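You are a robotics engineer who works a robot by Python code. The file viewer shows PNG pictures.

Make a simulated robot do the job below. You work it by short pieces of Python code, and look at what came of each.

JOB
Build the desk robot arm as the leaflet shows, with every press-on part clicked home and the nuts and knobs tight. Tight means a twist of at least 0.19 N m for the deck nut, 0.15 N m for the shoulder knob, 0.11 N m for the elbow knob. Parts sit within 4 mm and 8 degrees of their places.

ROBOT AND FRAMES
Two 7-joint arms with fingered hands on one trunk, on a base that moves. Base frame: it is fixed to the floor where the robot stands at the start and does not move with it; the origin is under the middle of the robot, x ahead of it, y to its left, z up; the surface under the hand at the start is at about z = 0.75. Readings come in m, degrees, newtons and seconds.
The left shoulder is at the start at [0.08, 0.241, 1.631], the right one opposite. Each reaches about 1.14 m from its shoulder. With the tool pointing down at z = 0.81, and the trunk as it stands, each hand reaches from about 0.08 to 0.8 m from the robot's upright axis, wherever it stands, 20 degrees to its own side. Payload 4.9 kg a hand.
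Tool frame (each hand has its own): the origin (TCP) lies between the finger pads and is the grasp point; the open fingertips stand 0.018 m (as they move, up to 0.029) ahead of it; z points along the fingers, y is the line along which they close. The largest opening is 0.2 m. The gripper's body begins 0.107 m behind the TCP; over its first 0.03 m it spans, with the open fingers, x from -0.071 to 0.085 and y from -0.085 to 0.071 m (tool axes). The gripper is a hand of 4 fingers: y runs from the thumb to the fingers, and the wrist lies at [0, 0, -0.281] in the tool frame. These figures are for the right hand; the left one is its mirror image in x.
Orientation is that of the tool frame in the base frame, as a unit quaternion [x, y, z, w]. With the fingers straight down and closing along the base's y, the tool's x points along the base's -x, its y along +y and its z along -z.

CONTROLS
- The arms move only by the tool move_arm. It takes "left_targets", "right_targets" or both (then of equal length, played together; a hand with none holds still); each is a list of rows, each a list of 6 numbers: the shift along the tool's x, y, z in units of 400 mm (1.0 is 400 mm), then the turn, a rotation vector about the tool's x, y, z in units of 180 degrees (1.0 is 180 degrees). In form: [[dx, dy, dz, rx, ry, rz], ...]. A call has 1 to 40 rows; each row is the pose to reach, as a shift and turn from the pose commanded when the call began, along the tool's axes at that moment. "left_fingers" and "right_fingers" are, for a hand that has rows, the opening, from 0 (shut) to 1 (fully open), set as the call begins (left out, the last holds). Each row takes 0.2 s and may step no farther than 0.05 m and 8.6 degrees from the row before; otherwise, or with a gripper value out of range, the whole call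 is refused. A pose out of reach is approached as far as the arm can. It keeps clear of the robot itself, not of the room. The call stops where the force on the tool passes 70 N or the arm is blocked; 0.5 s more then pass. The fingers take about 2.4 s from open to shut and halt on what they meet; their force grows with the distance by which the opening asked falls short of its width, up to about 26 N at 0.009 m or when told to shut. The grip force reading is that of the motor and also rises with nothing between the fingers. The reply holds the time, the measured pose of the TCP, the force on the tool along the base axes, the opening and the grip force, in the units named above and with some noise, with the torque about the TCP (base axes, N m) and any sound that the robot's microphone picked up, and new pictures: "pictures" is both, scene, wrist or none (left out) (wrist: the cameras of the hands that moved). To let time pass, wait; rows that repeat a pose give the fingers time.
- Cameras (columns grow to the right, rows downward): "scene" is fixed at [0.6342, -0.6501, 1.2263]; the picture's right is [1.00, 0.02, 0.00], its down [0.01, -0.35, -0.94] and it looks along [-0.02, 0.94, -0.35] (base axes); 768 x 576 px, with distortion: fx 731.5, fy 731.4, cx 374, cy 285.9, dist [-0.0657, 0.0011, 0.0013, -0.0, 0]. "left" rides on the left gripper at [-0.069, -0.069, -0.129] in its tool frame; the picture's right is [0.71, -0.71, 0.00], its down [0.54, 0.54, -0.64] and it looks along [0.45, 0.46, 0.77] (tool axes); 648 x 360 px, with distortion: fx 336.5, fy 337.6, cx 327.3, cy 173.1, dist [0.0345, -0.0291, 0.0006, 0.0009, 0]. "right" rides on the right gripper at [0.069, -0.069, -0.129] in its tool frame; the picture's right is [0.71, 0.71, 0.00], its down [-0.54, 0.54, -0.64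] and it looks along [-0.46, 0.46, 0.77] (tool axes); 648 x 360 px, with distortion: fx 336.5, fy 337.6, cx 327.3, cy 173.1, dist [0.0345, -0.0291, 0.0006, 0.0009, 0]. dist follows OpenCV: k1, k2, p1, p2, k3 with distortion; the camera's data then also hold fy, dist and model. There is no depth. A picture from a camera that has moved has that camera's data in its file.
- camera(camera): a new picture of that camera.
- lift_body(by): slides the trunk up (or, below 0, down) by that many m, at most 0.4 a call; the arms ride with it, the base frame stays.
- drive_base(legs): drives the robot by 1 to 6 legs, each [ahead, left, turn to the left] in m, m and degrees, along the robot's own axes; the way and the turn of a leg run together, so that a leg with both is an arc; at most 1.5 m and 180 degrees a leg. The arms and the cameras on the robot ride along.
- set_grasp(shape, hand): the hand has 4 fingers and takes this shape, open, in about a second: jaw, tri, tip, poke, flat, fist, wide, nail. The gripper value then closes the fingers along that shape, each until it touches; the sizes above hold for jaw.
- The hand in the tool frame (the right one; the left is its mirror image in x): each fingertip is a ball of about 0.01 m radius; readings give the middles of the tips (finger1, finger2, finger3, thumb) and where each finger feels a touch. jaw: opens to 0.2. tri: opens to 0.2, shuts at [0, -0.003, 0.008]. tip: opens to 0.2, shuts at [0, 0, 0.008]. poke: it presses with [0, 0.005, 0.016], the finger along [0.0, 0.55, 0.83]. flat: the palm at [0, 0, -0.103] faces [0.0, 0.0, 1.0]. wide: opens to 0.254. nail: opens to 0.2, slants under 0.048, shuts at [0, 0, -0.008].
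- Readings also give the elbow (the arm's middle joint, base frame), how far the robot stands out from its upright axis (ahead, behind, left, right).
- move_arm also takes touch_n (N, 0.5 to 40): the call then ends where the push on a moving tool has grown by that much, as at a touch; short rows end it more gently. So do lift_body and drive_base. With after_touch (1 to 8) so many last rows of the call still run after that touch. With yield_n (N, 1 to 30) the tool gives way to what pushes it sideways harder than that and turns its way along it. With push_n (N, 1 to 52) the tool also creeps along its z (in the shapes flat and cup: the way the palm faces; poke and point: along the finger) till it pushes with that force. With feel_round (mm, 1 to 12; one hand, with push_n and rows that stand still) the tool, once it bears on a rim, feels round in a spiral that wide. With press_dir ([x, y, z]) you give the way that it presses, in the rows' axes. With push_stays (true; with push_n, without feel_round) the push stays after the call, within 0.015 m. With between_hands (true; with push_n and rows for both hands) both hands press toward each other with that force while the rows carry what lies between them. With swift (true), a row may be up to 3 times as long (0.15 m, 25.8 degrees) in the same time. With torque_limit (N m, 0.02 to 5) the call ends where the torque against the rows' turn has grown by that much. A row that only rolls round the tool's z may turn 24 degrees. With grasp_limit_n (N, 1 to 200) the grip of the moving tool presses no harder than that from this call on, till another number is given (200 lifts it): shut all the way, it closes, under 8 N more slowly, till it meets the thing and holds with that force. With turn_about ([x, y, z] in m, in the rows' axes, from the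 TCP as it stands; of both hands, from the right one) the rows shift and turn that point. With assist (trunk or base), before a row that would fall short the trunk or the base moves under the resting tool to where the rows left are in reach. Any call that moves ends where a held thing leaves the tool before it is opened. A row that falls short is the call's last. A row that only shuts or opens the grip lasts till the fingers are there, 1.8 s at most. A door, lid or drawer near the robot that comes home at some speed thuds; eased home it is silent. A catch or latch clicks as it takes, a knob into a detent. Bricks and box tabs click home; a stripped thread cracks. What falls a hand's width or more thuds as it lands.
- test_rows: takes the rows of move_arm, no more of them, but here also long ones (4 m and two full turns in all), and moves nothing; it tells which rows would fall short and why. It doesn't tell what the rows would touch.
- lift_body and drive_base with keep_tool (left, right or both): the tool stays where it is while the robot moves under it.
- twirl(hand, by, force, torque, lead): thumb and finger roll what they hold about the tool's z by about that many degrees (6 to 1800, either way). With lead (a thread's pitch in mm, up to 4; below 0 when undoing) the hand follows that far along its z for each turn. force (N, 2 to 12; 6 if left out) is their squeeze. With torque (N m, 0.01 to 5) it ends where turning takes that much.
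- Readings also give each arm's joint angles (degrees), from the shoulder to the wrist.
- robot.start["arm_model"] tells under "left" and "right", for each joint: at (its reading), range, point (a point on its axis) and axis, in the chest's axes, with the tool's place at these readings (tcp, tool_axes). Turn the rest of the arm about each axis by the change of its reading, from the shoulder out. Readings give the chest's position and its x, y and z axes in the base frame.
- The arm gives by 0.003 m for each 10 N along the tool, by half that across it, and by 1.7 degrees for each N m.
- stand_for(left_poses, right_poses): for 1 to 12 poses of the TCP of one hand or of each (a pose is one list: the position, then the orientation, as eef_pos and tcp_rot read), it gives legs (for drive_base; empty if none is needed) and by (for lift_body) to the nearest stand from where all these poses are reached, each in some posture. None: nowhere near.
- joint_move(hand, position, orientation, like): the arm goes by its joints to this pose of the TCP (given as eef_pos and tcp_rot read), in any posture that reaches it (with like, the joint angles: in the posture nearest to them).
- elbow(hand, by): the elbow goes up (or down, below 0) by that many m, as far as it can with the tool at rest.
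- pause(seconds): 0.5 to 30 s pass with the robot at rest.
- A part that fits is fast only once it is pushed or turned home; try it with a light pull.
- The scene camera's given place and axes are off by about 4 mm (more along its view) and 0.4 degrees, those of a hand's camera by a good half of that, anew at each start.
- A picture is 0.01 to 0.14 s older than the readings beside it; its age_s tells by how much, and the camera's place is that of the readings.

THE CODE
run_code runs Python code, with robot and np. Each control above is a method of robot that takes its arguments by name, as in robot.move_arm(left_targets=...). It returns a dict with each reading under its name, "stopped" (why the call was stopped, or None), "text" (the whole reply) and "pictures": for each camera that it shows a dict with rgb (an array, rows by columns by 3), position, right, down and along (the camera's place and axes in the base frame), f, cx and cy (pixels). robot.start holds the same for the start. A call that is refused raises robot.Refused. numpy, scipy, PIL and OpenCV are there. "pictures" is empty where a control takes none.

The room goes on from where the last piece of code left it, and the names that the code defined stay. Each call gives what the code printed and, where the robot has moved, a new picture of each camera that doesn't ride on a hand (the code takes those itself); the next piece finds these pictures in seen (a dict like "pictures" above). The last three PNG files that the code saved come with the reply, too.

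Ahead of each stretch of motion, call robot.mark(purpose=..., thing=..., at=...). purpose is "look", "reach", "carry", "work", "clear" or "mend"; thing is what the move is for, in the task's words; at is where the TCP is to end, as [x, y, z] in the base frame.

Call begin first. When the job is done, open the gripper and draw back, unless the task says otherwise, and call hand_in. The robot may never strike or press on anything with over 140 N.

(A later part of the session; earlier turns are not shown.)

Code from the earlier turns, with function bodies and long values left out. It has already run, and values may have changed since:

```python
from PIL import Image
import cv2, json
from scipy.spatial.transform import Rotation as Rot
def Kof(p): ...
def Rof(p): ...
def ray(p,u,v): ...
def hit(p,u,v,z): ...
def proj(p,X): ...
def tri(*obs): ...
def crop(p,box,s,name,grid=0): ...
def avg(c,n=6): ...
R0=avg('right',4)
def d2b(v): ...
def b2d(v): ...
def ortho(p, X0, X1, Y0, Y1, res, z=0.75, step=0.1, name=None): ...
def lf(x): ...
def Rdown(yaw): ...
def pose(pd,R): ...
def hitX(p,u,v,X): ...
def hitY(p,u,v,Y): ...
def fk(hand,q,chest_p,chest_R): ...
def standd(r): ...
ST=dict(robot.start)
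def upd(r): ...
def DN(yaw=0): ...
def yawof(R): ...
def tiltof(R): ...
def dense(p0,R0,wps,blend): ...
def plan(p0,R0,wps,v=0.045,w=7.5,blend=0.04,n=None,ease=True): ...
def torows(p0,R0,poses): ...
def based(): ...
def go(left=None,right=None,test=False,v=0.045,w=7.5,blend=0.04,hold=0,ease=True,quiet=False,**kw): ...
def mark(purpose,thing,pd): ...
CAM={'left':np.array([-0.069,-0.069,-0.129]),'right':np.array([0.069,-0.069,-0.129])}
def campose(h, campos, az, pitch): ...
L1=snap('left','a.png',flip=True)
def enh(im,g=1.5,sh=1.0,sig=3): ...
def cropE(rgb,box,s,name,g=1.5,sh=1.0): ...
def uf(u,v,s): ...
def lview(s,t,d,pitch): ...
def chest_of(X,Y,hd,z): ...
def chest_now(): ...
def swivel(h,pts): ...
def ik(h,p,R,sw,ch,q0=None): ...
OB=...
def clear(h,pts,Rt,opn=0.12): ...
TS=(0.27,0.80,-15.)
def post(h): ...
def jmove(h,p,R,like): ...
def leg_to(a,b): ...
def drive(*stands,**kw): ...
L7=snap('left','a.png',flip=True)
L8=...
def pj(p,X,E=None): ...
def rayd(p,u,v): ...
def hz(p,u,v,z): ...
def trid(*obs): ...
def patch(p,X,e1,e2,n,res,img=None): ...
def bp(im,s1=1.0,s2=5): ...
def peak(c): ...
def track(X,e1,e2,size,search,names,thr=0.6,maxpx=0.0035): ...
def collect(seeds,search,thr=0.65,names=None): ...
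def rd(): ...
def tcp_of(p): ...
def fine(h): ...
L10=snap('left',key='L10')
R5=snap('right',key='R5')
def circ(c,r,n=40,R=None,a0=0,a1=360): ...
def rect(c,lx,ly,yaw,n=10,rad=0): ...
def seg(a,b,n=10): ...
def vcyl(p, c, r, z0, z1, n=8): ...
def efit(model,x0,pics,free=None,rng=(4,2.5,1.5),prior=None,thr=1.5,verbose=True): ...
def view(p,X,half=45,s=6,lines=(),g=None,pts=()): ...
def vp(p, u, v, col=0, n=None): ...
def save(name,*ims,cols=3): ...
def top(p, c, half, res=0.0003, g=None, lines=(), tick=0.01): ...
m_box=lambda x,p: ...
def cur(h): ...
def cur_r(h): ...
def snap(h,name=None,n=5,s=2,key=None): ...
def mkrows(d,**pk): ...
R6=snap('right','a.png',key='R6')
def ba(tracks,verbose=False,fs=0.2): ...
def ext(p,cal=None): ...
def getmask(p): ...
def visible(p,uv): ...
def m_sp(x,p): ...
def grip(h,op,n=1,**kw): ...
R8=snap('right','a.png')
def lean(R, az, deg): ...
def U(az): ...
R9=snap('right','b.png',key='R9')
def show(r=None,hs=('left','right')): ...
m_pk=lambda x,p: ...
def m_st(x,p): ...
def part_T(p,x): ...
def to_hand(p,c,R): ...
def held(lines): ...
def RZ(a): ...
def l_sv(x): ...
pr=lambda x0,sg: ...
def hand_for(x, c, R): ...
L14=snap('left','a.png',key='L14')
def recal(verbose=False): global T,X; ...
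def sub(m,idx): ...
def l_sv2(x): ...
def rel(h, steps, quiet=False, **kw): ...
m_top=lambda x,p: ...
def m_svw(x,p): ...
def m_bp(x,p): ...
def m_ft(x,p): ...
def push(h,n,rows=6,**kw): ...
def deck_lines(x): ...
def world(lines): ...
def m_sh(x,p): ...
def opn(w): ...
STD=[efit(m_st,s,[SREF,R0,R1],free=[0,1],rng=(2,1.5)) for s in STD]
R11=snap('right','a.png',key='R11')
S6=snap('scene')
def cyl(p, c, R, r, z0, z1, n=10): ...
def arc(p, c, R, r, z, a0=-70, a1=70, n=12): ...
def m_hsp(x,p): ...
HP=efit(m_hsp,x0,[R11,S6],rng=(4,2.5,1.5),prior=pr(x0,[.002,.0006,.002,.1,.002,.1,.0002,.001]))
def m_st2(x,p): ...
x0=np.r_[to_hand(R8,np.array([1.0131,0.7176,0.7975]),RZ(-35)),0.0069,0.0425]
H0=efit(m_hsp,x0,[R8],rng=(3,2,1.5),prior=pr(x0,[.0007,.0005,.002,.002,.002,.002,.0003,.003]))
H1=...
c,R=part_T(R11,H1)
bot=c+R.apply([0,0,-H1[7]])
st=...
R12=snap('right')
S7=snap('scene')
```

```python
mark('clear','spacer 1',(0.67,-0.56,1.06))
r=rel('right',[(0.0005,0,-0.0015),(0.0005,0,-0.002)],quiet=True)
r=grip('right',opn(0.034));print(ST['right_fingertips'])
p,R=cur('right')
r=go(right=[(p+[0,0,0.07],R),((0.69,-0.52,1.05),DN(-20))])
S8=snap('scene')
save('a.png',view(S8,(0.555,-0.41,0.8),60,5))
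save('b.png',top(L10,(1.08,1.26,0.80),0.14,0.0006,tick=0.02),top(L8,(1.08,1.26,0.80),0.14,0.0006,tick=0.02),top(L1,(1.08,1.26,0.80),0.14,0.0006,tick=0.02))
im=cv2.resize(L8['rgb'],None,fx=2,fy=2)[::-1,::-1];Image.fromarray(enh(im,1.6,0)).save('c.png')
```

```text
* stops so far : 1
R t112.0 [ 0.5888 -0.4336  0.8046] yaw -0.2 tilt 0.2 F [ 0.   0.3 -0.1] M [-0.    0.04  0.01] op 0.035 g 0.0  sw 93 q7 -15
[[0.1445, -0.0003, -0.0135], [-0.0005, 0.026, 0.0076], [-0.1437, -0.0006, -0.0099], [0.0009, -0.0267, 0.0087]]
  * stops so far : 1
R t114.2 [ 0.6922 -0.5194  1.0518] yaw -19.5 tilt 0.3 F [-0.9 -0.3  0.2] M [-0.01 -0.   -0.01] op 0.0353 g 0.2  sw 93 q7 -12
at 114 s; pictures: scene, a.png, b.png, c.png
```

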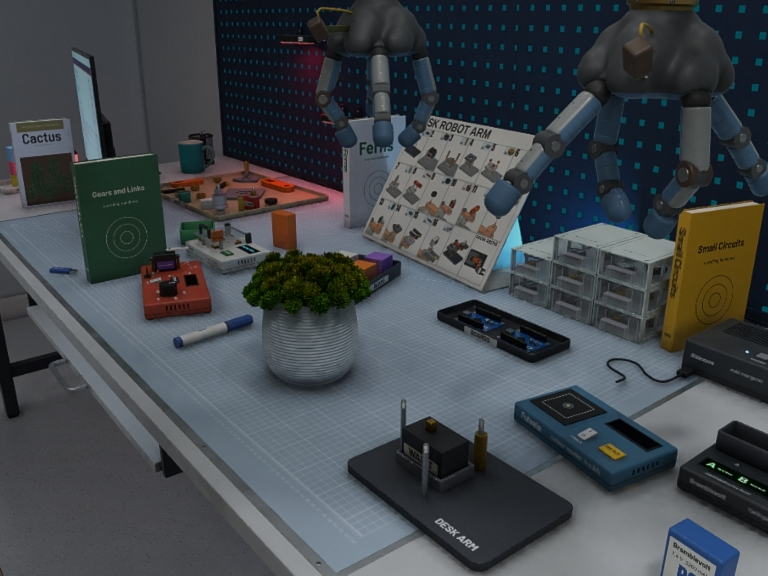

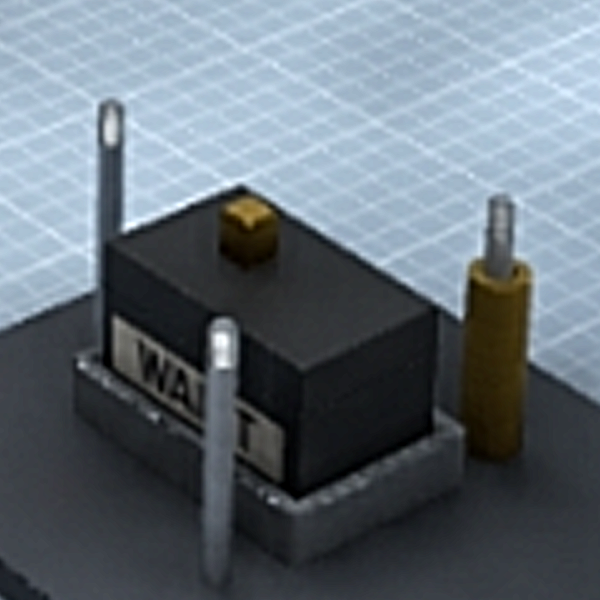

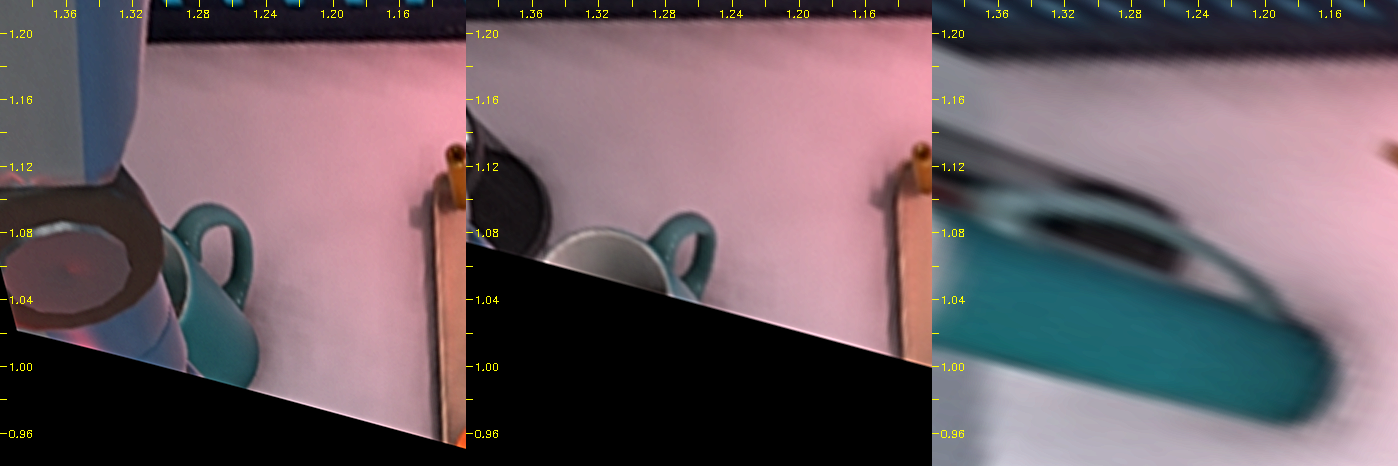

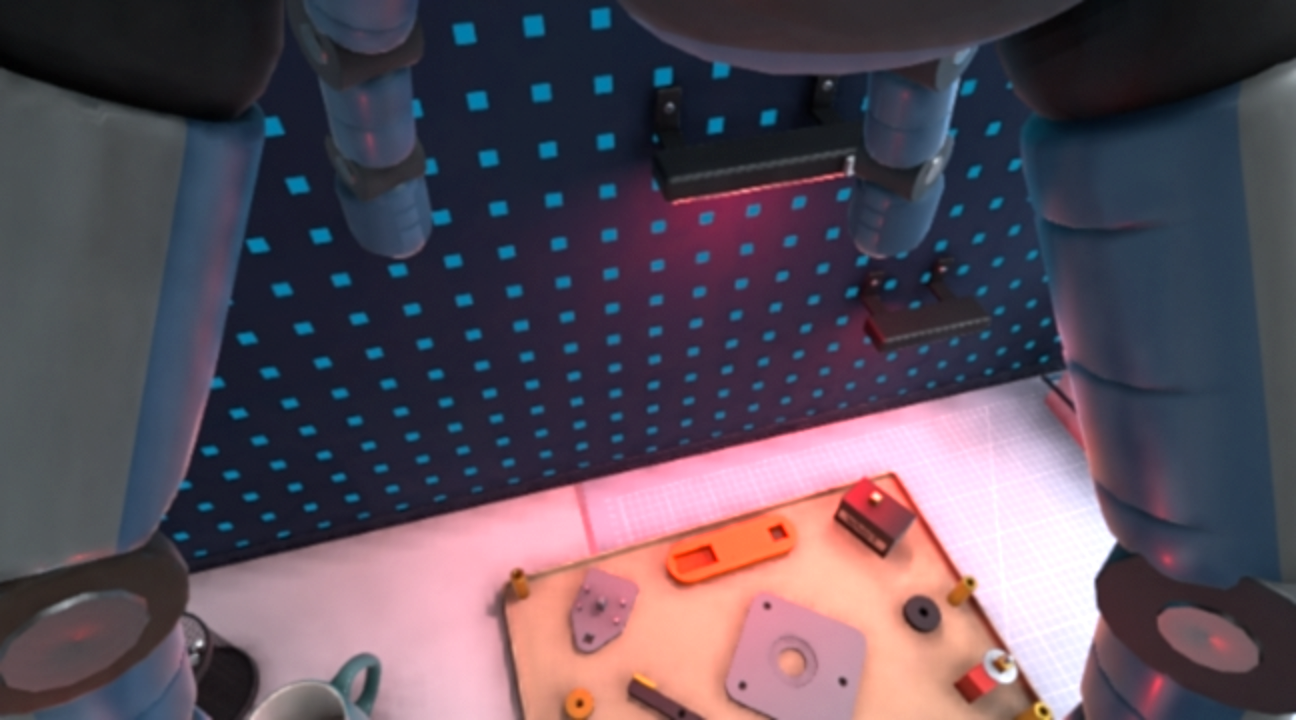

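```python
print('spacer top',hitX(S8,*vp(S8,500,272),0.59) if False else '',end='')
def at_xy(p,u,v,xy):
    o,d=rayd(p,u,v);t=(np.array(xy)-o[:2])@d[:2]/(d[:2]@d[:2]);return o+d*t
print(at_xy(S8,*vp(S8,500,272),(0.5895,-0.4336)),at_xy(S8,*vp(S8,301,367),(0.531,-0.4362)),at_xy(S8,*vp(S8,440,305),(0.570,-0.436)),at_xy(S8,*vp(S8,501,199),(0.5895,-0.4336)))
print(trid((L8,*uf(668,193,2)),(L7,*uf(668,193,2)))[1],[ (lambda o,d:o+d*(1.176-o[0])/d[0])(*rayd(L8,*uf(*uv,2))) for uv in[(668,195),(663,175),(856,170)]])
OB['bar2']=((1.215,0.92,1.165),(0.04,0.085,0.025),0);OB['mug']=((1.04,1.285,0.8),(0.06,0.045,0.055),0);OB['pens']=((1.13,1.42,0.8),(0.045,0.045,0.07),0)
OB['yellow']=((1.13,-0.37,0.86),(0.1,0.035,0.115),0);OB['drawers']=((1.14,-0.16,0.81),(0.11,0.17,0.065),0)
def clear(h,pts,Rt,opn=None):
    S=[]
    for a,b,r in((pts[0],pts[1],.09),(pts[1],pts[3],.062),(pts[3],pts[5],.055),(pts[5],pts[7]-Rt[:,2]*.19,.048)):
        for t in np.linspace(0,1,9): S.append(np.r_[a+(b-a)*t,r])
    V=[((.045,0,-.125),.028),((-.045,0,-.125),.028),((0,.045,-.125),.028),((0,-.045,-.125),.028),(CAM[h],.022),((0,0,0.01),.02)]
    for t in ST[h+'_fingertips']:
        t=np.array(t);u=t*[1,1,0]/np.hypot(t[0],t[1]);V+=[(t,.013),(u*(0.04+0.55*np.hypot(t[0],t[1]))+[0,0,-.05],.015)]
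    S=np.array(S+[np.r_[pts[7]+Rt@np.array(v),r] for v,r in V]);out={}
    for k,(c,hs,yw) in OB.items():
        L=(S[:,:3]-c)@RZ(yw).as_matrix();out[k]=(np.linalg.norm(np.maximum(np.abs(L)-hs,0),axis=1)-S[:,3]).min()
    k=min(out,key=out.get);return k,round(float(out[k]),3),round(float(out['monitor']),3)
def check(h,wps):
    q=np.array(ST[h+'_joint angles']);sw=post(h)[0];ch=chest_now();worst=('',9,9);mon=9;emax=0;q7=[]
    for p,R in plan(*cur(h),wps,v=0.05,w=12,ease=False):
        q,e=ik(h,p,R,sw,ch,q);c=clear(h,*fk(h,q,*ch));mon=min(mon,c[2]);emax=max(emax,e);q7.append(q[6])
        if c[1]<worst[1]: worst=c
    print(' check',h,worst[:2],'monitor',mon,'ikerr %.2f'%emax,'q',q.round().astype(int));return worst[1]
def drive(*stands,**kw):
    a=based();legs=[];worst=('',9,9)
    for b in stands:
        legs.append(leg_to(a,b))
        for t in np.linspace(0,1,15):
            c=chest_of(*(np.array(a)*(1-t)+np.array(b)*t),ST['chest position'][2])
            for h in('left','right'):
                x=clear(h,*fk(h,ST[h+'_joint angles'],*c))
                if x[1]<worst[1]: worst=x
        a=b
    print('drive clearance',worst);assert worst[1]>0.035
    r=upd(robot.drive_base(legs=legs,**kw));show(r);print('base',based().round(3),'z',ST['chest position'][2]);return r
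_show=show
def show(r=None,hs=('left','right')):
    if r is not None: r={k:v for k,v in r.items() if k!='stops so far' and not k.startswith('stopped in')}
    _show(r,hs)
mark('reach','spacers 2 and 3 in the tray',(0.88,1.0,1.07))
r=drive(TS);print(ST['left_fingertips'])
```

```text
spacer top [ 0.5901 -0.4342  0.8056] [ 0.5313 -0.4365  0.8067] [ 0.5703 -0.4363  0.8061] [ 0.5896 -0.4337  0.8234]
[0.0291 0.0291] [array([1.176 , 0.9782, 1.1622]), array([1.176 , 0.9819, 1.1768]), array([1.176 , 0.8524, 1.1582])]
drive clearance ('ferns', 0.065, 0.12)
L t120.4 [0.8908 1.0173 1.0675] yaw -125.2 tilt 0.6 F [ 0.2 -0.1  0.8] M [-0.03  0.03  0.  ] op 0.0557 g 0.1  sw 114 q7 36
R t120.4 [0.8574 0.5764 1.0525] yaw -20.1 tilt 0.3 F [-0.5  0.5  0.2] M [-0.01 -0.01 -0.01] op 0.0353 g 0.0  sw 93 q7 -12
base [  0.282   0.835 -14.845] z 1.4179
[[-0.1456, 0.0, -0.013], [-0.0005, 0.0381, 0.008], [0.1455, -0.0004, -0.0144], [0.0001, -0.0378, 0.0077]]
at 120 s; pictures: scene
```

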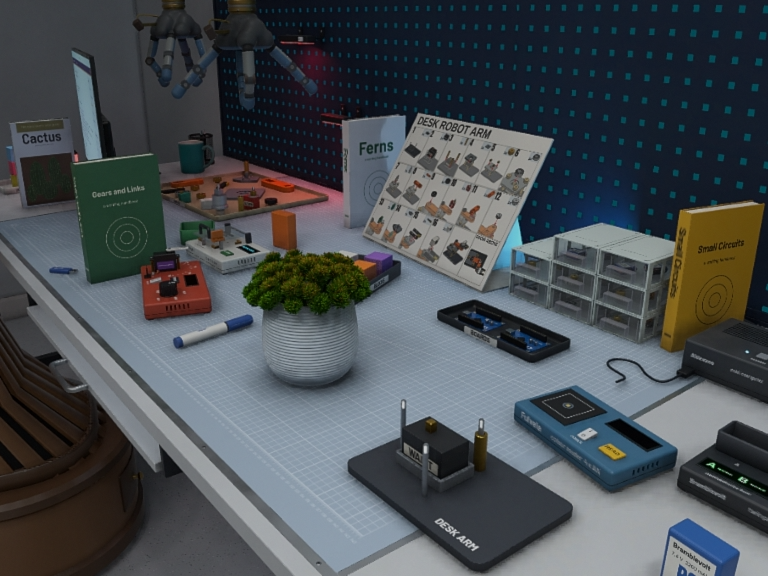

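```python
kw=dict(left=[((1.07,1.12,0.93),DN(-112)),((1.128,1.1265,0.845),DN(-110))],right=[((0.895,0.70,0.92),DN(-3)),((0.90,0.72,0.848),DN(0))])
c=[check(h,w) for h,w in kw.items()];r=go(test=True,**kw)
if min(c)>0.015 and 'every row' in r['text']:
    mark('reach','spacers 2 and 3',(1.128,1.1265,0.797))
    r=go(hold=3,left_fingers=opn(0.03),right_fingers=opn(0.028),**kw)
    L16=snap('left','a.png',key='L16');R13=snap('right','b.png',key='R13')
```

```text
check left ('wall', 0.043) monitor 0.137 ikerr 0.00 q [  50   83 -121   65   96  -58   10]
 check right ('ferns', 0.03) monitor 0.13 ikerr 0.00 q [  15   73 -109   86   74  -71  -28]
10 every row is in reach
L t123.7 [1.1243 1.1258 0.8457] yaw -110.3 tilt 0.1 F [-0.  -0.1 -0.2] M [-0.01  0.01  0.  ] op 0.0293 g 0.0  sw 111 q7 12
R t123.7 [0.901  0.7196 0.846 ] yaw 0.1 tilt 0.1 F [ 0.  -0.1 -0.2] M [ 0.03  0.03 -0.02] op 0.0267 g 0.0  sw 92 q7 -28
at 124 s; pictures: scene, a.png, b.png
```

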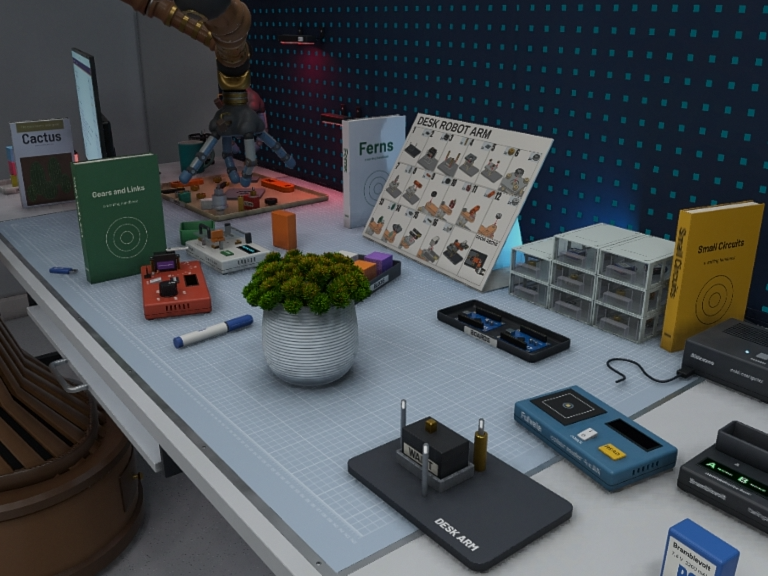

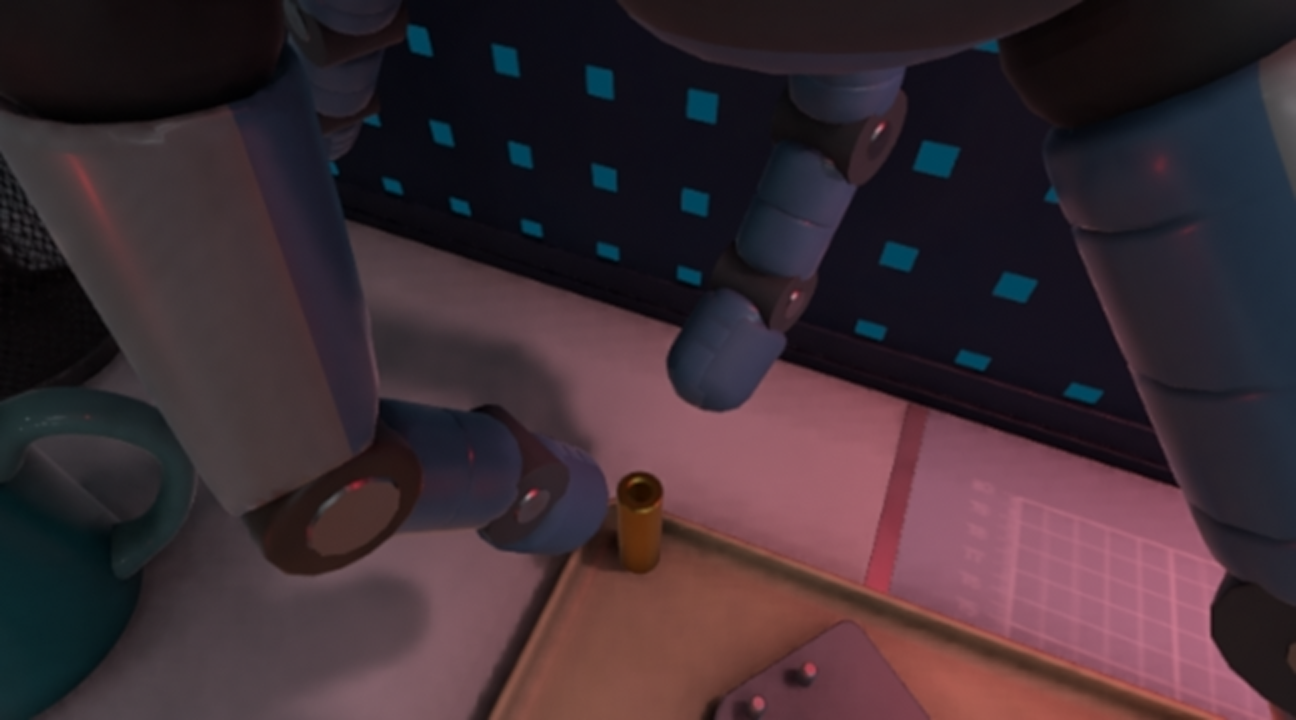

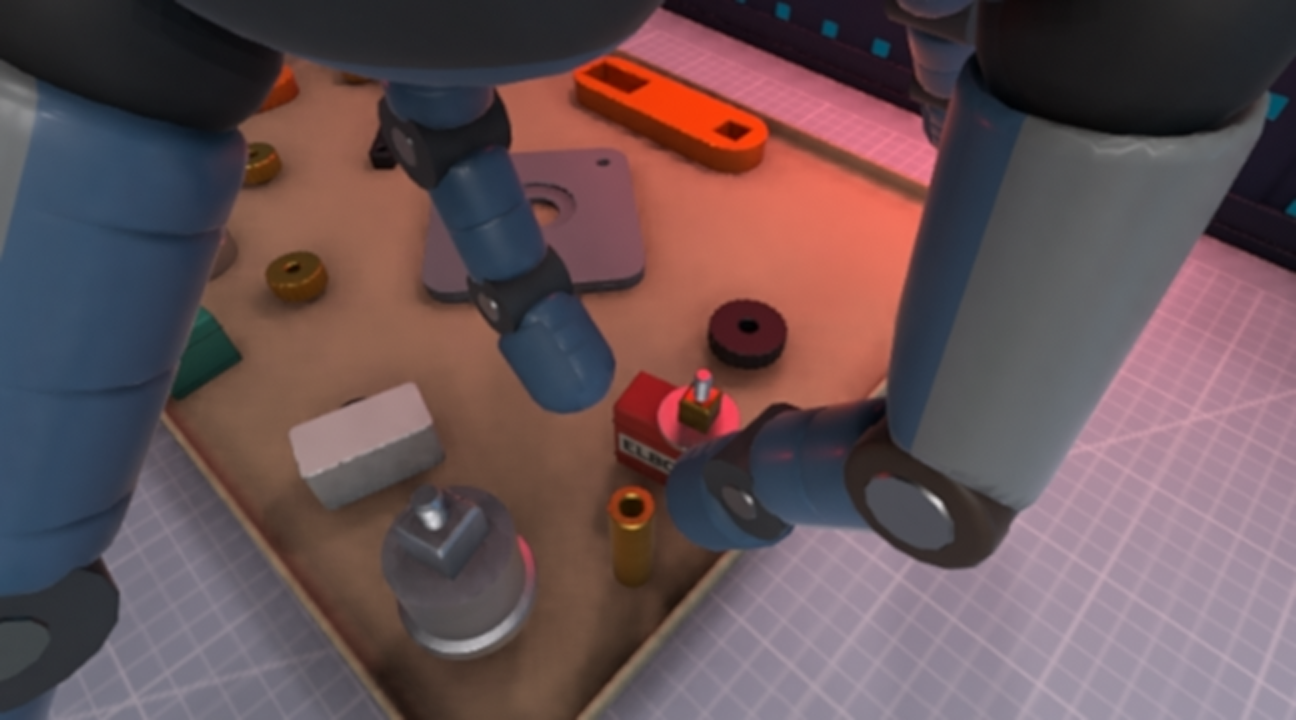

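```python
def m_sp(x,p):
    c=np.array(x[:3]);I=Rot.identity();return cyl(p,c,I,x[3],-0.004,-0.04)+[arc(p,c,I,x[3]-.0002,0,80,280,16),circ(c,x[4],16),arc(p,c,I,x[3]-.0003,-0.043,-60,60,8)]
spC=efit(m_sp,[1.1286,1.1262,0.7975,0.0068,0.0035],[L16],free=[0,1],rng=(3,2,1.2));efit(m_sp,spC,[L16,L10,R5,R6],free=[0,1,2],rng=(2,1.2))
spB=efit(m_sp,[0.9,0.72,0.7975,0.0068,0.0035],[R13],free=[0,1],rng=(3,2,1.2));efit(m_sp,spB,[R13,R9,R5,R6],free=[0,1,2],rng=(2,1.2))
save('a.png',view(L16,spC[:3]-[0,0,.015],35,6,m_sp(spC,L16)),view(R13,spB[:3]-[0,0,.015],35,6,m_sp(spB,R13)))
r=go(left=[((spC[0],spC[1],0.83),DN(-110)),((spC[0],spC[1],0.796),DN(-110))],right=[((spB[0],spB[1],0.83),DN(0)),((spB[0],spB[1],0.796),DN(0))],v=0.018,hold=2)
for h,s in(('left',spC),('right',spB)):
    p,R=cur(h);print(R.inv().apply(s[:3]-p))
```

```text
fit [1.1279 1.127  0.7975 0.0068 0.0035] n 60/60 med 0.30 px
fit [1.1285 1.127  0.7967 0.0068 0.0035] n 198/240 med 0.31 px
fit [0.9011 0.7205 0.7975 0.0068 0.0035] n 46/60 med 0.45 px
fit [0.8999 0.7198 0.7995 0.0068 0.0035] n 209/240 med 0.25 px
L t125.2 [1.1323 1.1281 0.7953] yaw -109.7 tilt 0.2 F [ 0.1  0.4 -0.3] M [0.01 0.01 0.  ] op 0.0293 g 0.1  sw 109 q7 9
R t125.2 [0.9004 0.7203 0.7964] yaw -0.3 tilt 0.4 F [-0.2  0.1 -0.3] M [-0.02  0.01  0.03] op 0.0267 g 0.1  sw 92 q7 -28
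[-0.0025 -0.0037 -0.0022]
[-0.0006  0.0002 -0.0011]
at 125 s; pictures: scene, a.png
```

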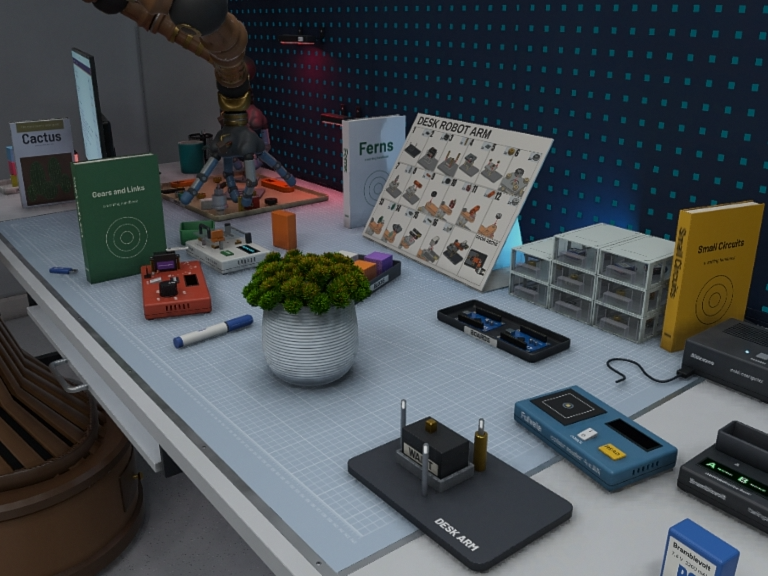

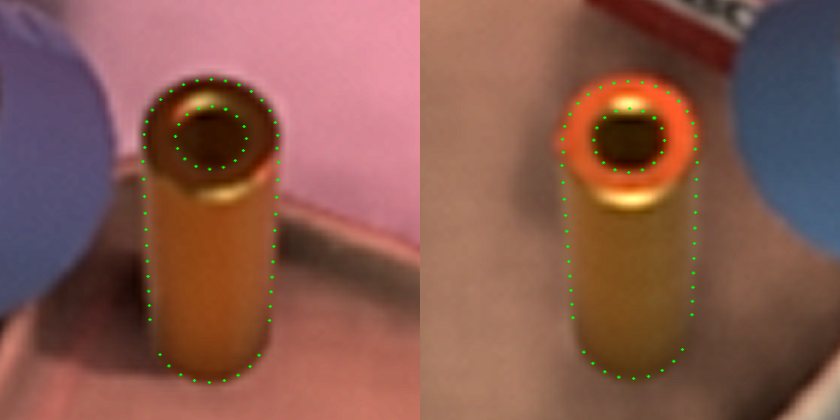

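```python
CMD={h:list(cur(h))+[0.0006**2] for h in('left','right')}
LOG=[]
def sync(h,sd=0.0008): CMD[h]=list(cur(h))+[sd**2]
def kal(h,sd):
    p,R=cur(h);c,C,v=CMD[h];g=v/(v+sd*sd);LOG.append((h,sd,(p-c).round(4)))
    CMD[h]=[c+g*(p-c),C*Rot.from_rotvec(g*(C.inv()*R).as_rotvec()),v*(1-g)+0.0002**2]
def after(r,h,poses,sd):
    free=np.linalg.norm(np.array(ST[h+'_force'])-[0,0,-0.5])<2.5
    if r['stopped']:
        p,R=cur(h);P_=[CMD[h][0]]+[q for q,_ in poses];best=None
        for i in range(len(P_)-1):
            d=P_[i+1]-P_[i];t=np.clip((p-P_[i])@d/max(d@d,1e-12),0,1);q=P_[i]+t*d
            if best is None or np.linalg.norm(q-p)<best[0]: best=(np.linalg.norm(q-p),q,poses[i][1])
        if "on the row's line" in r['stopped'] and best[0]<0.004: CMD[h]=[best[1],best[2],CMD[h][2]+0.0004**2]
        else: sync(h)
    else:
        CMD[h]=[poses[-1][0],poses[-1][1],CMD[h][2]]
        if free: kal(h,sd)
def go(left=None,right=None,test=False,v=0.045,w=7.5,blend=0.04,hold=0,ease=True,quiet=False,fin=0,**kw):
    # fin: the last so many m are taken slowly
    d={h:x for h,x in(('left',left),('right',right)) if x is not None};pk=dict(v=v,w=w,blend=blend,ease=ease)
    n=max(len(plan(*CMD[h][:2],x,**pk)) for h,x in d.items());PL={h:plan(*CMD[h][:2],x,n=n,**pk) for h,x in d.items()}
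    for h in PL:
        if fin:
            (a,Ra),(b,Rb)=([CMD[h][:2]]+PL[h])[-2],PL[h][-1];PL[h]=PL[h][:-1]+[(a+(b-a)*t,Ra*Rot.from_rotvec(t*(Ra.inv()*Rb).as_rotvec())) for t in(.55,.87,1)]
        PL[h]=PL[h]+[PL[h][-1]]*hold
    rows={h+'_targets':torows(*CMD[h][:2],PL[h]) for h in d}
    if test:
        r=robot.test_rows(**rows);print(n,r['text'].split('\n')[0] if 'every row' in r['text'] else r['text']);return r
    r=upd(robot.move_arm(**rows,**kw))
    for h in d: after(r,h,PL[h],0.0005 if v<=0.012 else 0.0008 if v<=0.025 or fin else 0.002)
    if not quiet:
        show(r,tuple(d));print('   err',[((cur(h)[0]-PL[h][-1][0])*1e3).round(1).tolist() for h in d])
    return r
def rel(h,steps,quiet=False,**kw):
    p,R=CMD[h][:2];poses=[(p+np.array(s[:3],float),(Rot.from_rotvec(s[3:6],degrees=True) if len(s)>3 else Rot.identity())*R) for s in steps]
    r=upd(robot.move_arm(**{h+'_targets':torows(p,R,poses)},**kw));after(r,h,poses,0.0005)
    if not quiet: show(r,(h,))
    return r
_drive=drive
def drive(*stands,**kw):
    old={h:cur(h) for h in CMD};r=_drive(*stands,**kw)
    for h in CMD:
        if r['stopped']: sync(h,0.0015);continue
        p,R=cur(h);D=R*old[h][1].inv();CMD[h]=[p+D.apply(CMD[h][0]-old[h][0]),D*CMD[h][1],CMD[h][2]+0.001**2]
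    return r
def push(h,n,rows=6,**kw):
    p,R=cur(h);r=upd(robot.move_arm(**{h+'_targets':[[0]*6]*rows},push_n=n,press_dir=[float(x) for x in R.inv().apply([0,0,-1])],**kw));show(r,(h,))
    sync(h);CMD[h][0]=CMD[h][0]-b2d(ST[h+'_force'])*[.00015,.00015,.0003];print('   F now',b2d(ST[h+'_force']).round(1));return r
def grip2(lo,ro,**kw):
    r=upd(robot.move_arm(left_targets=[[0]*6],right_targets=[[0]*6],left_fingers=lo,right_fingers=ro,**kw));show(r);return r
r=go(left=[((spC[0],spC[1],0.796),DN(-110))],v=0.002,hold=2)
p,R=cur('left');e=R.inv().apply(spC[:3]-p);print(e)
if np.abs(e[:2]).max()<0.0015:
    r=grip2(0.0,0.0,grasp_limit_n=10)
    L17=snap('left');R14=snap('right')
    save('a.png',view(L17,L17['tcp'][0]-[0,0,.02],50,5),view(R14,R14['tcp'][0]-[0,0,.02],50,5))
```

```text
L t126.7 [1.1279 1.1266 0.7955] yaw -109.9 tilt 0.3 F [ 0.3 -0.  -0. ] M [ 0.02 -0.   -0.01] op 0.0293 g 0.1  sw 109 q7 10
   err [[0.0, -0.4, -0.5]]
[ 0.0004 -0.0002 -0.002 ]
L t128.2 [1.1279 1.1265 0.7953] yaw -109.9 tilt 0.3 F [ 0.1 -0.2  0.1] M [-0.01 -0.02  0.  ] op 0.0095 g 10.2 touch - (-0.1,8.5,8.1) - (-0.1,-6.8,7.9) sw 109 q7 10
R t128.2 [0.9005 0.7202 0.7964] yaw -0.3 tilt 0.4 F [ 0.  -0.2  0.4] M [-0.04  0.   -0.02] op 0.0087 g 9.8 touch - (1.0,6.6,8.1) - (1.8,-6.6,7.3) sw 92 q7 -28
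at 128 s; pictures: scene, a.png
```

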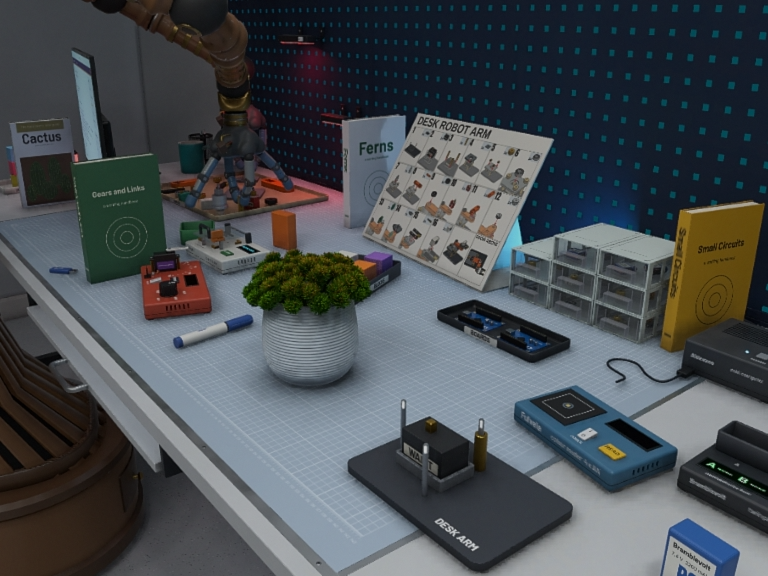

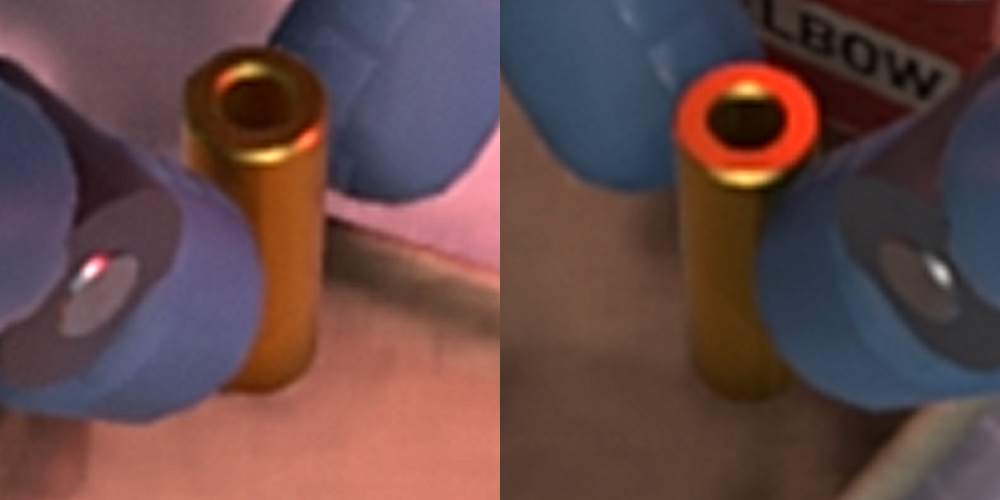

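```python
TS=(0.262,0.80,-15.);AS=(0.085,-0.205,-15.)
def trav(h,yaw,z=1.06):
    b=based();o=(0.62,0.19) if h=='left' else (0.565,-0.27);o=RZ(b[2]+15).apply([*o,0]);return (np.array([b[0]+o[0],b[1]+o[1],z]),DN(yaw))
def up(h,dz,d=(0,0)): return (CMD[h][0]+[d[0],d[1],dz],CMD[h][1])
def safe(kw,m=0.012):
    c=[check(h,w) for h,w in kw.items()];r=go(test=True,**kw);assert min(c)>m and 'every row' in r['text']
kw=dict(left=[up('left',0.07),trav('left',-95)],right=[up('right',0.08),trav('right',0)]);safe(kw)
mark('carry','spacers 2 and 3',(0.55,-0.352,0.806))
r=go(quiet=True,**kw)
r=drive(AS)
```

```text
check left ('wall', 0.046) monitor 0.128 ikerr 0.00 q [  68  101 -108  123   90  -69   64]
 check right ('ferns', 0.055) monitor 0.137 ikerr 0.00 q [ 39  87 -97 112  84 -84 -32]
11 every row is in reach
drive clearance ('ferns', 0.076, 0.149)
L t137.0 [0.7049 0.0039 1.0626] yaw -94.8 tilt 0.2 F [-0.5  0.2 -0.2] M [ 0.04 -0.    0.03] op 0.0101 g 10.6 touch - (-0.1,8.1,8.3) - (-0.5,-6.2,8.5) sw 114 q7 64
R t137.0 [ 0.6545 -0.4571  1.0624] yaw 0.2 tilt 0.1 F [ 0.1  0.3 -0.2] M [ 0.03  0.   -0.03] op 0.009 g 10.2 touch - (0.3,6.8,7.6) - (0.8,-6.0,8.0) sw 94 q7 -32
base [  0.086  -0.19  -14.945] z 1.4181
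at 137 s; pictures: scene
```

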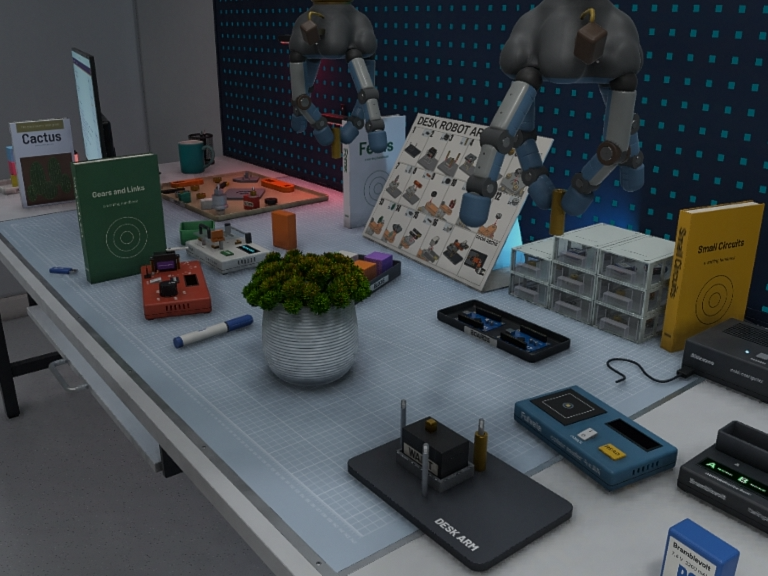

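```python
s=np.array([0.5108,-0.4341])
kw=dict(right=[((s[0]+.01,s[1],0.93),DN(0)),((s[0]+0.0008,s[1],0.873),DN(0))]);safe(kw)
mark('carry','spacer 2',(s[0],s[1],0.805))
r=go(fin=1,hold=2,**kw)
R15=snap('right','a.png',key='R15');S9=snap('scene');S9['tcp']=R15['tcp']
save('b.png',view(S9,(*s,0.84),45,6),view(R15,(*s,0.84),45,6),view(R14,R14['tcp'][0]-[0,0,.033],45,6))
```

```text
check right ('plant', 0.206) monitor 0.963 ikerr 0.00 q [  43   76 -120  123   61  -73  -18]
8 every row is in reach
R t139.4 [ 0.5127 -0.4348  0.8757] yaw 0.4 tilt 0.2 F [-0.7  0.3 -0.5] M [-0.03  0.01  0.  ] op 0.009 g 9.3 touch - (-0.1,7.5,7.2) - (0.1,-5.9,8.0) sw 94 q7 -18
   err [[1.1, -0.7, 2.7]]
at 139 s; pictures: scene, a.png, b.png
```

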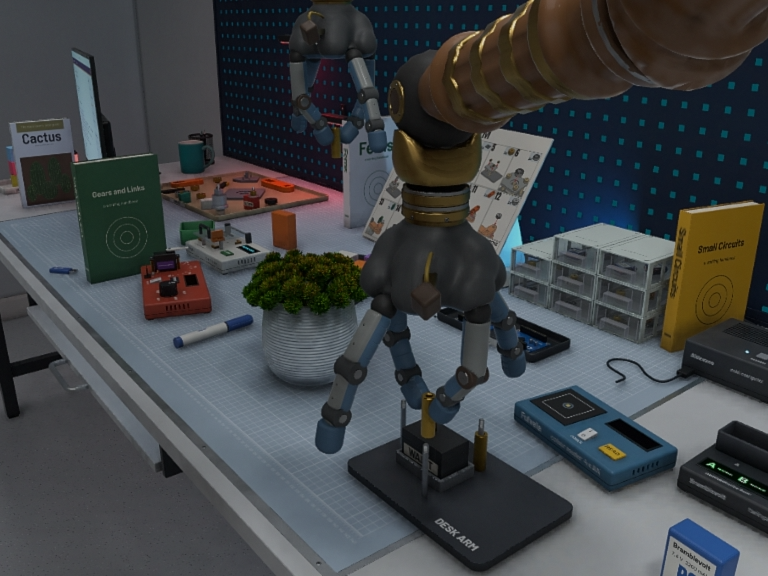

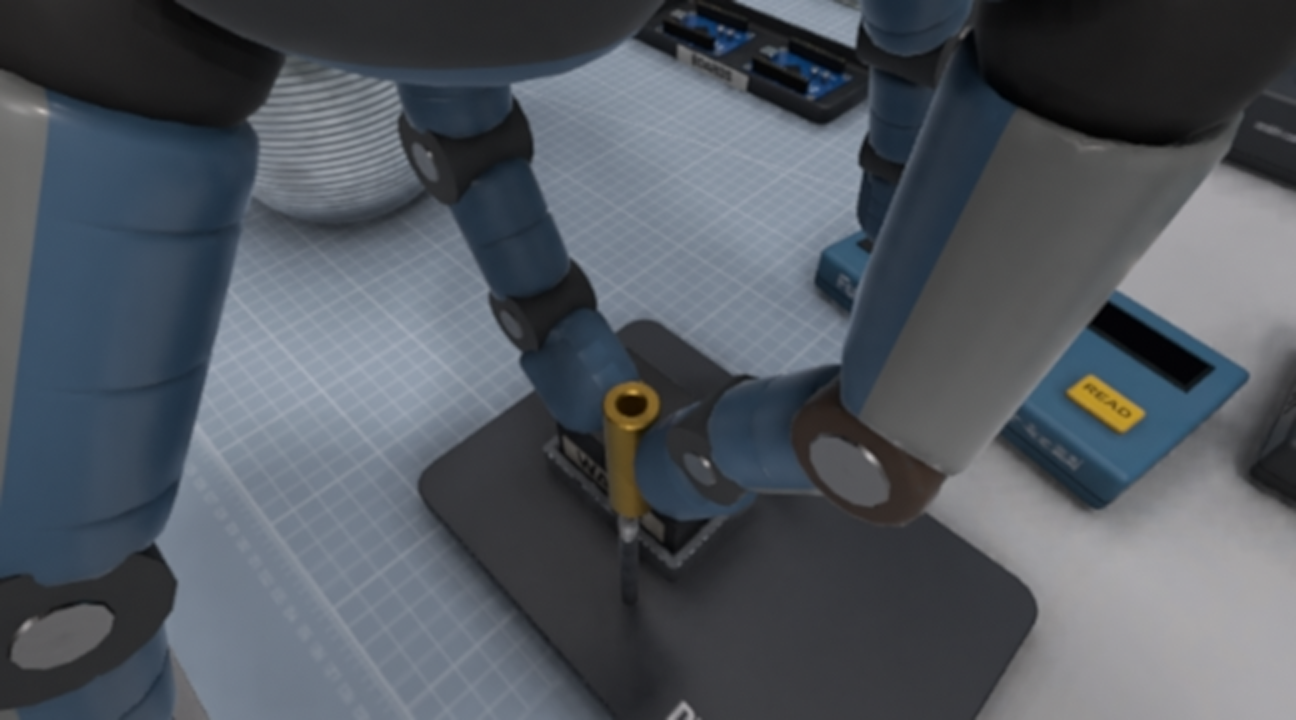

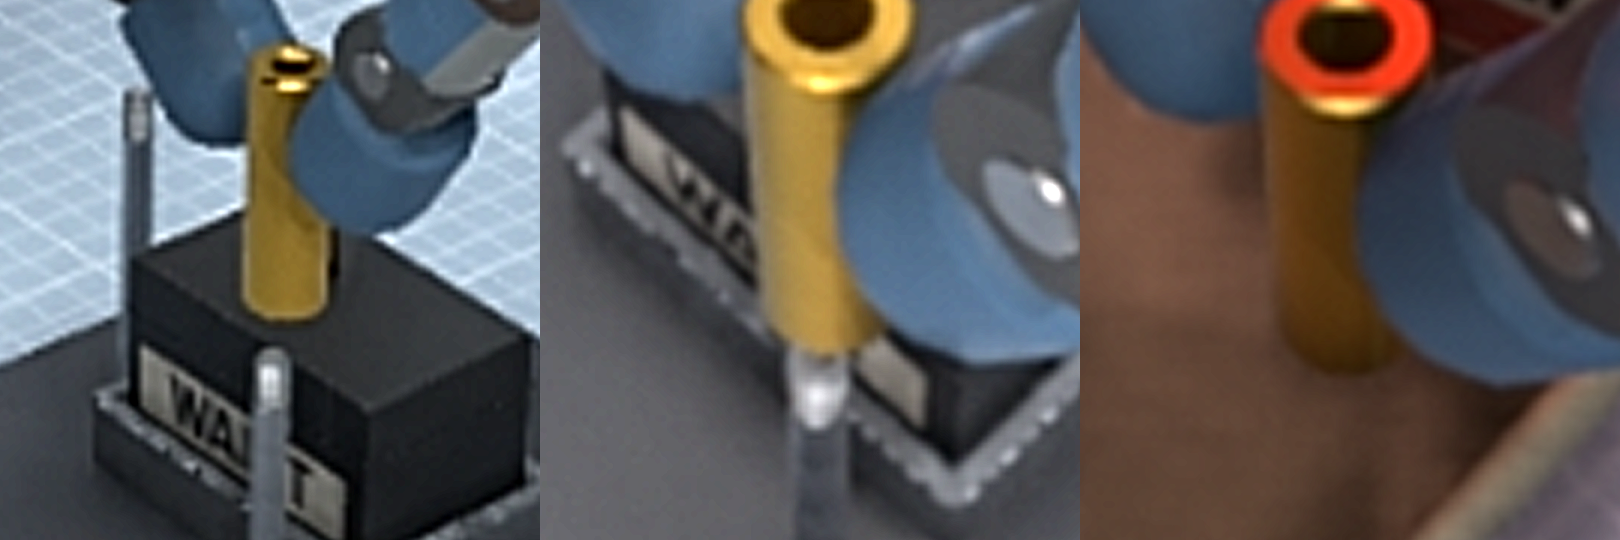

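```python
def descend(h,xy,zs,R=None,**kw):
    p,R0=CMD[h][:2];R=R0 if R is None else R;rv=(R*R0.inv()).as_rotvec(degrees=True)
    return rel(h,[np.r_[xy[0]-p[0],xy[1]-p[1],z-p[2],rv] for z in zs],**kw)
def ramp(z0,z1,dz): n=max(1,int(np.ceil(abs(z1-z0)/dz-1e-6)));return list(np.linspace(z0,z1,n+1)[1:])
r=descend('right',(0.5110,-0.4339),[0.872,0.869]+ramp(0.869,0.855,0.003)+ramp(0.855,0.803,0.005),R=DN(0),touch_n=3.5)
R16=snap('right');S7=snap('scene')
save('a.png',view(S7,(0.54,-0.42,0.8),70,4),view(R16,R16['tcp'][0]-[0,0,.02],70,4))
```

```text
STOPPED: stopped in row 18 (right hand): the force on the tool changed by as much as was asked; the commanded pose now lies on the row's line, as far along as the tool got
R t143.9 [ 0.5107 -0.4343  0.8039] yaw -0.3 tilt 0.1 F [-0.8  0.5  2.1] M [0.02 0.02 0.02] op 0.0091 g 9.8 touch - (-0.1,8.0,7.9) - (1.2,-5.7,8.3) sw 93 q7 -19
at 144 s; pictures: scene, a.png
```

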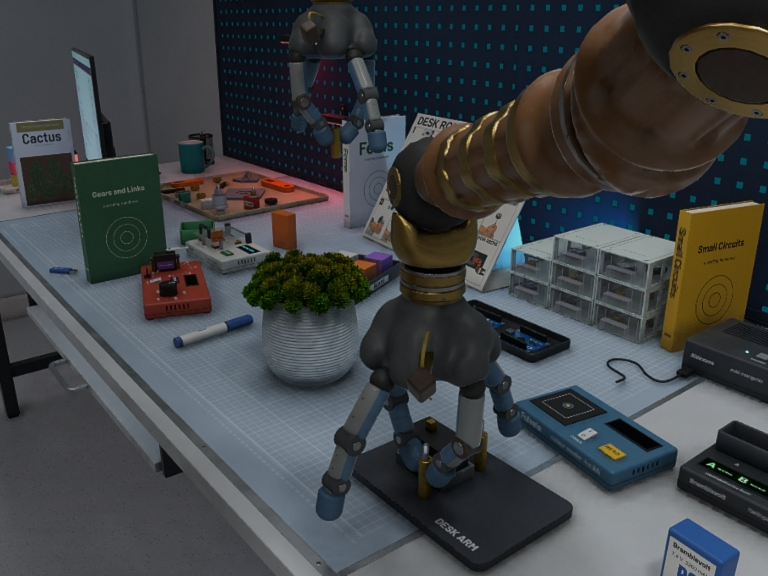

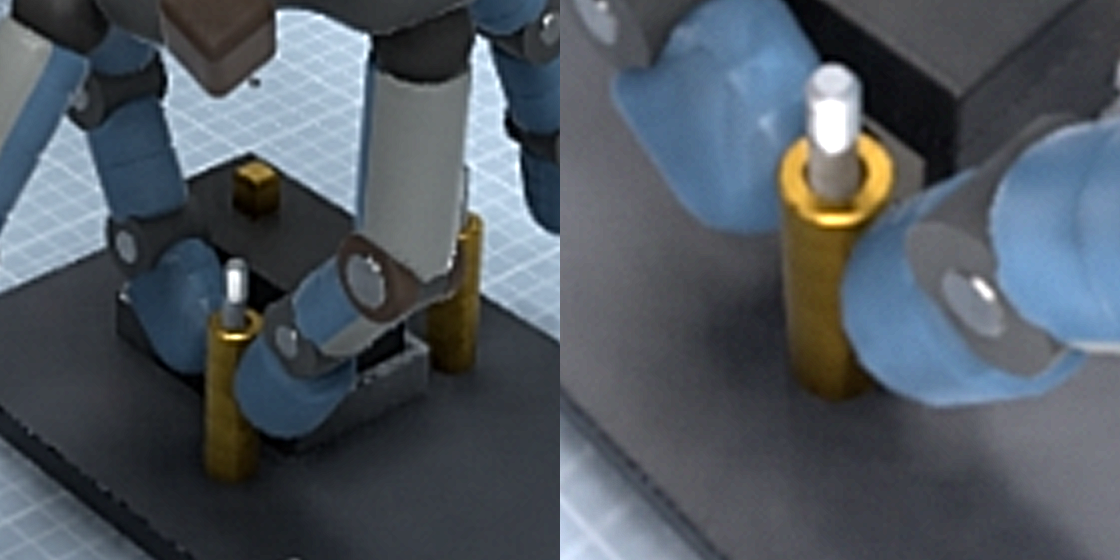

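```python
mark('clear','spacer 2',(0.68,-0.62,1.06))
r=grip('right',opn(0.032))
s=np.array([0.5497,-0.3517])
kw=dict(right=[up('right',0.07),((0.68,-0.63,1.06),DN(0))]);safe(kw);r=go(quiet=True,**kw)
kw=dict(left=[((0.58,-0.30,0.99),DN(-90)),((s[0],s[1],0.92),DN(-90)),((s[0],s[1],0.874),DN(-90))]);safe(kw)
mark('carry','spacer 3',(s[0],s[1],0.804))
r=go(fin=1,hold=2,**kw)
L18=snap('left','a.png',key='L18');S9=snap('scene');S9['tcp']=L18['tcp']
save('b.png',view(S9,(*s,0.84),45,6),view(L18,(*s,0.84),45,6),view(L17,L17['tcp'][0]-[0,0,.034],45,6))
```

```text
R t145.6 [ 0.5114 -0.434   0.8032] yaw -0.3 tilt 0.1 F [-0.4 -0.1  0.5] M [-0.01 -0.01 -0.03] op 0.0331 g 0.0  sw 93 q7 -19
 check right ('plant', 0.2) monitor 0.963 ikerr 0.00 q [ 51  88 -97 101  86 -83 -54]
11 every row is in reach
 check left ('plant', 0.035) monitor 0.394 ikerr 0.00 q [  12   90 -127  110   75  -56  118]
13 every row is in reach
L t153.3 [ 0.549  -0.3496  0.8756] yaw -90.0 tilt 0.3 F [-0.2 -0.1 -0.6] M [ 0.02 -0.03  0.01] op 0.0096 g 10.6 touch - (0.1,8.1,8.1) - (0.2,-6.5,8.0) sw 103 q7 116
   err [[-0.7, 2.1, 1.6]]
at 153 s; pictures: scene, a.png, b.png
```

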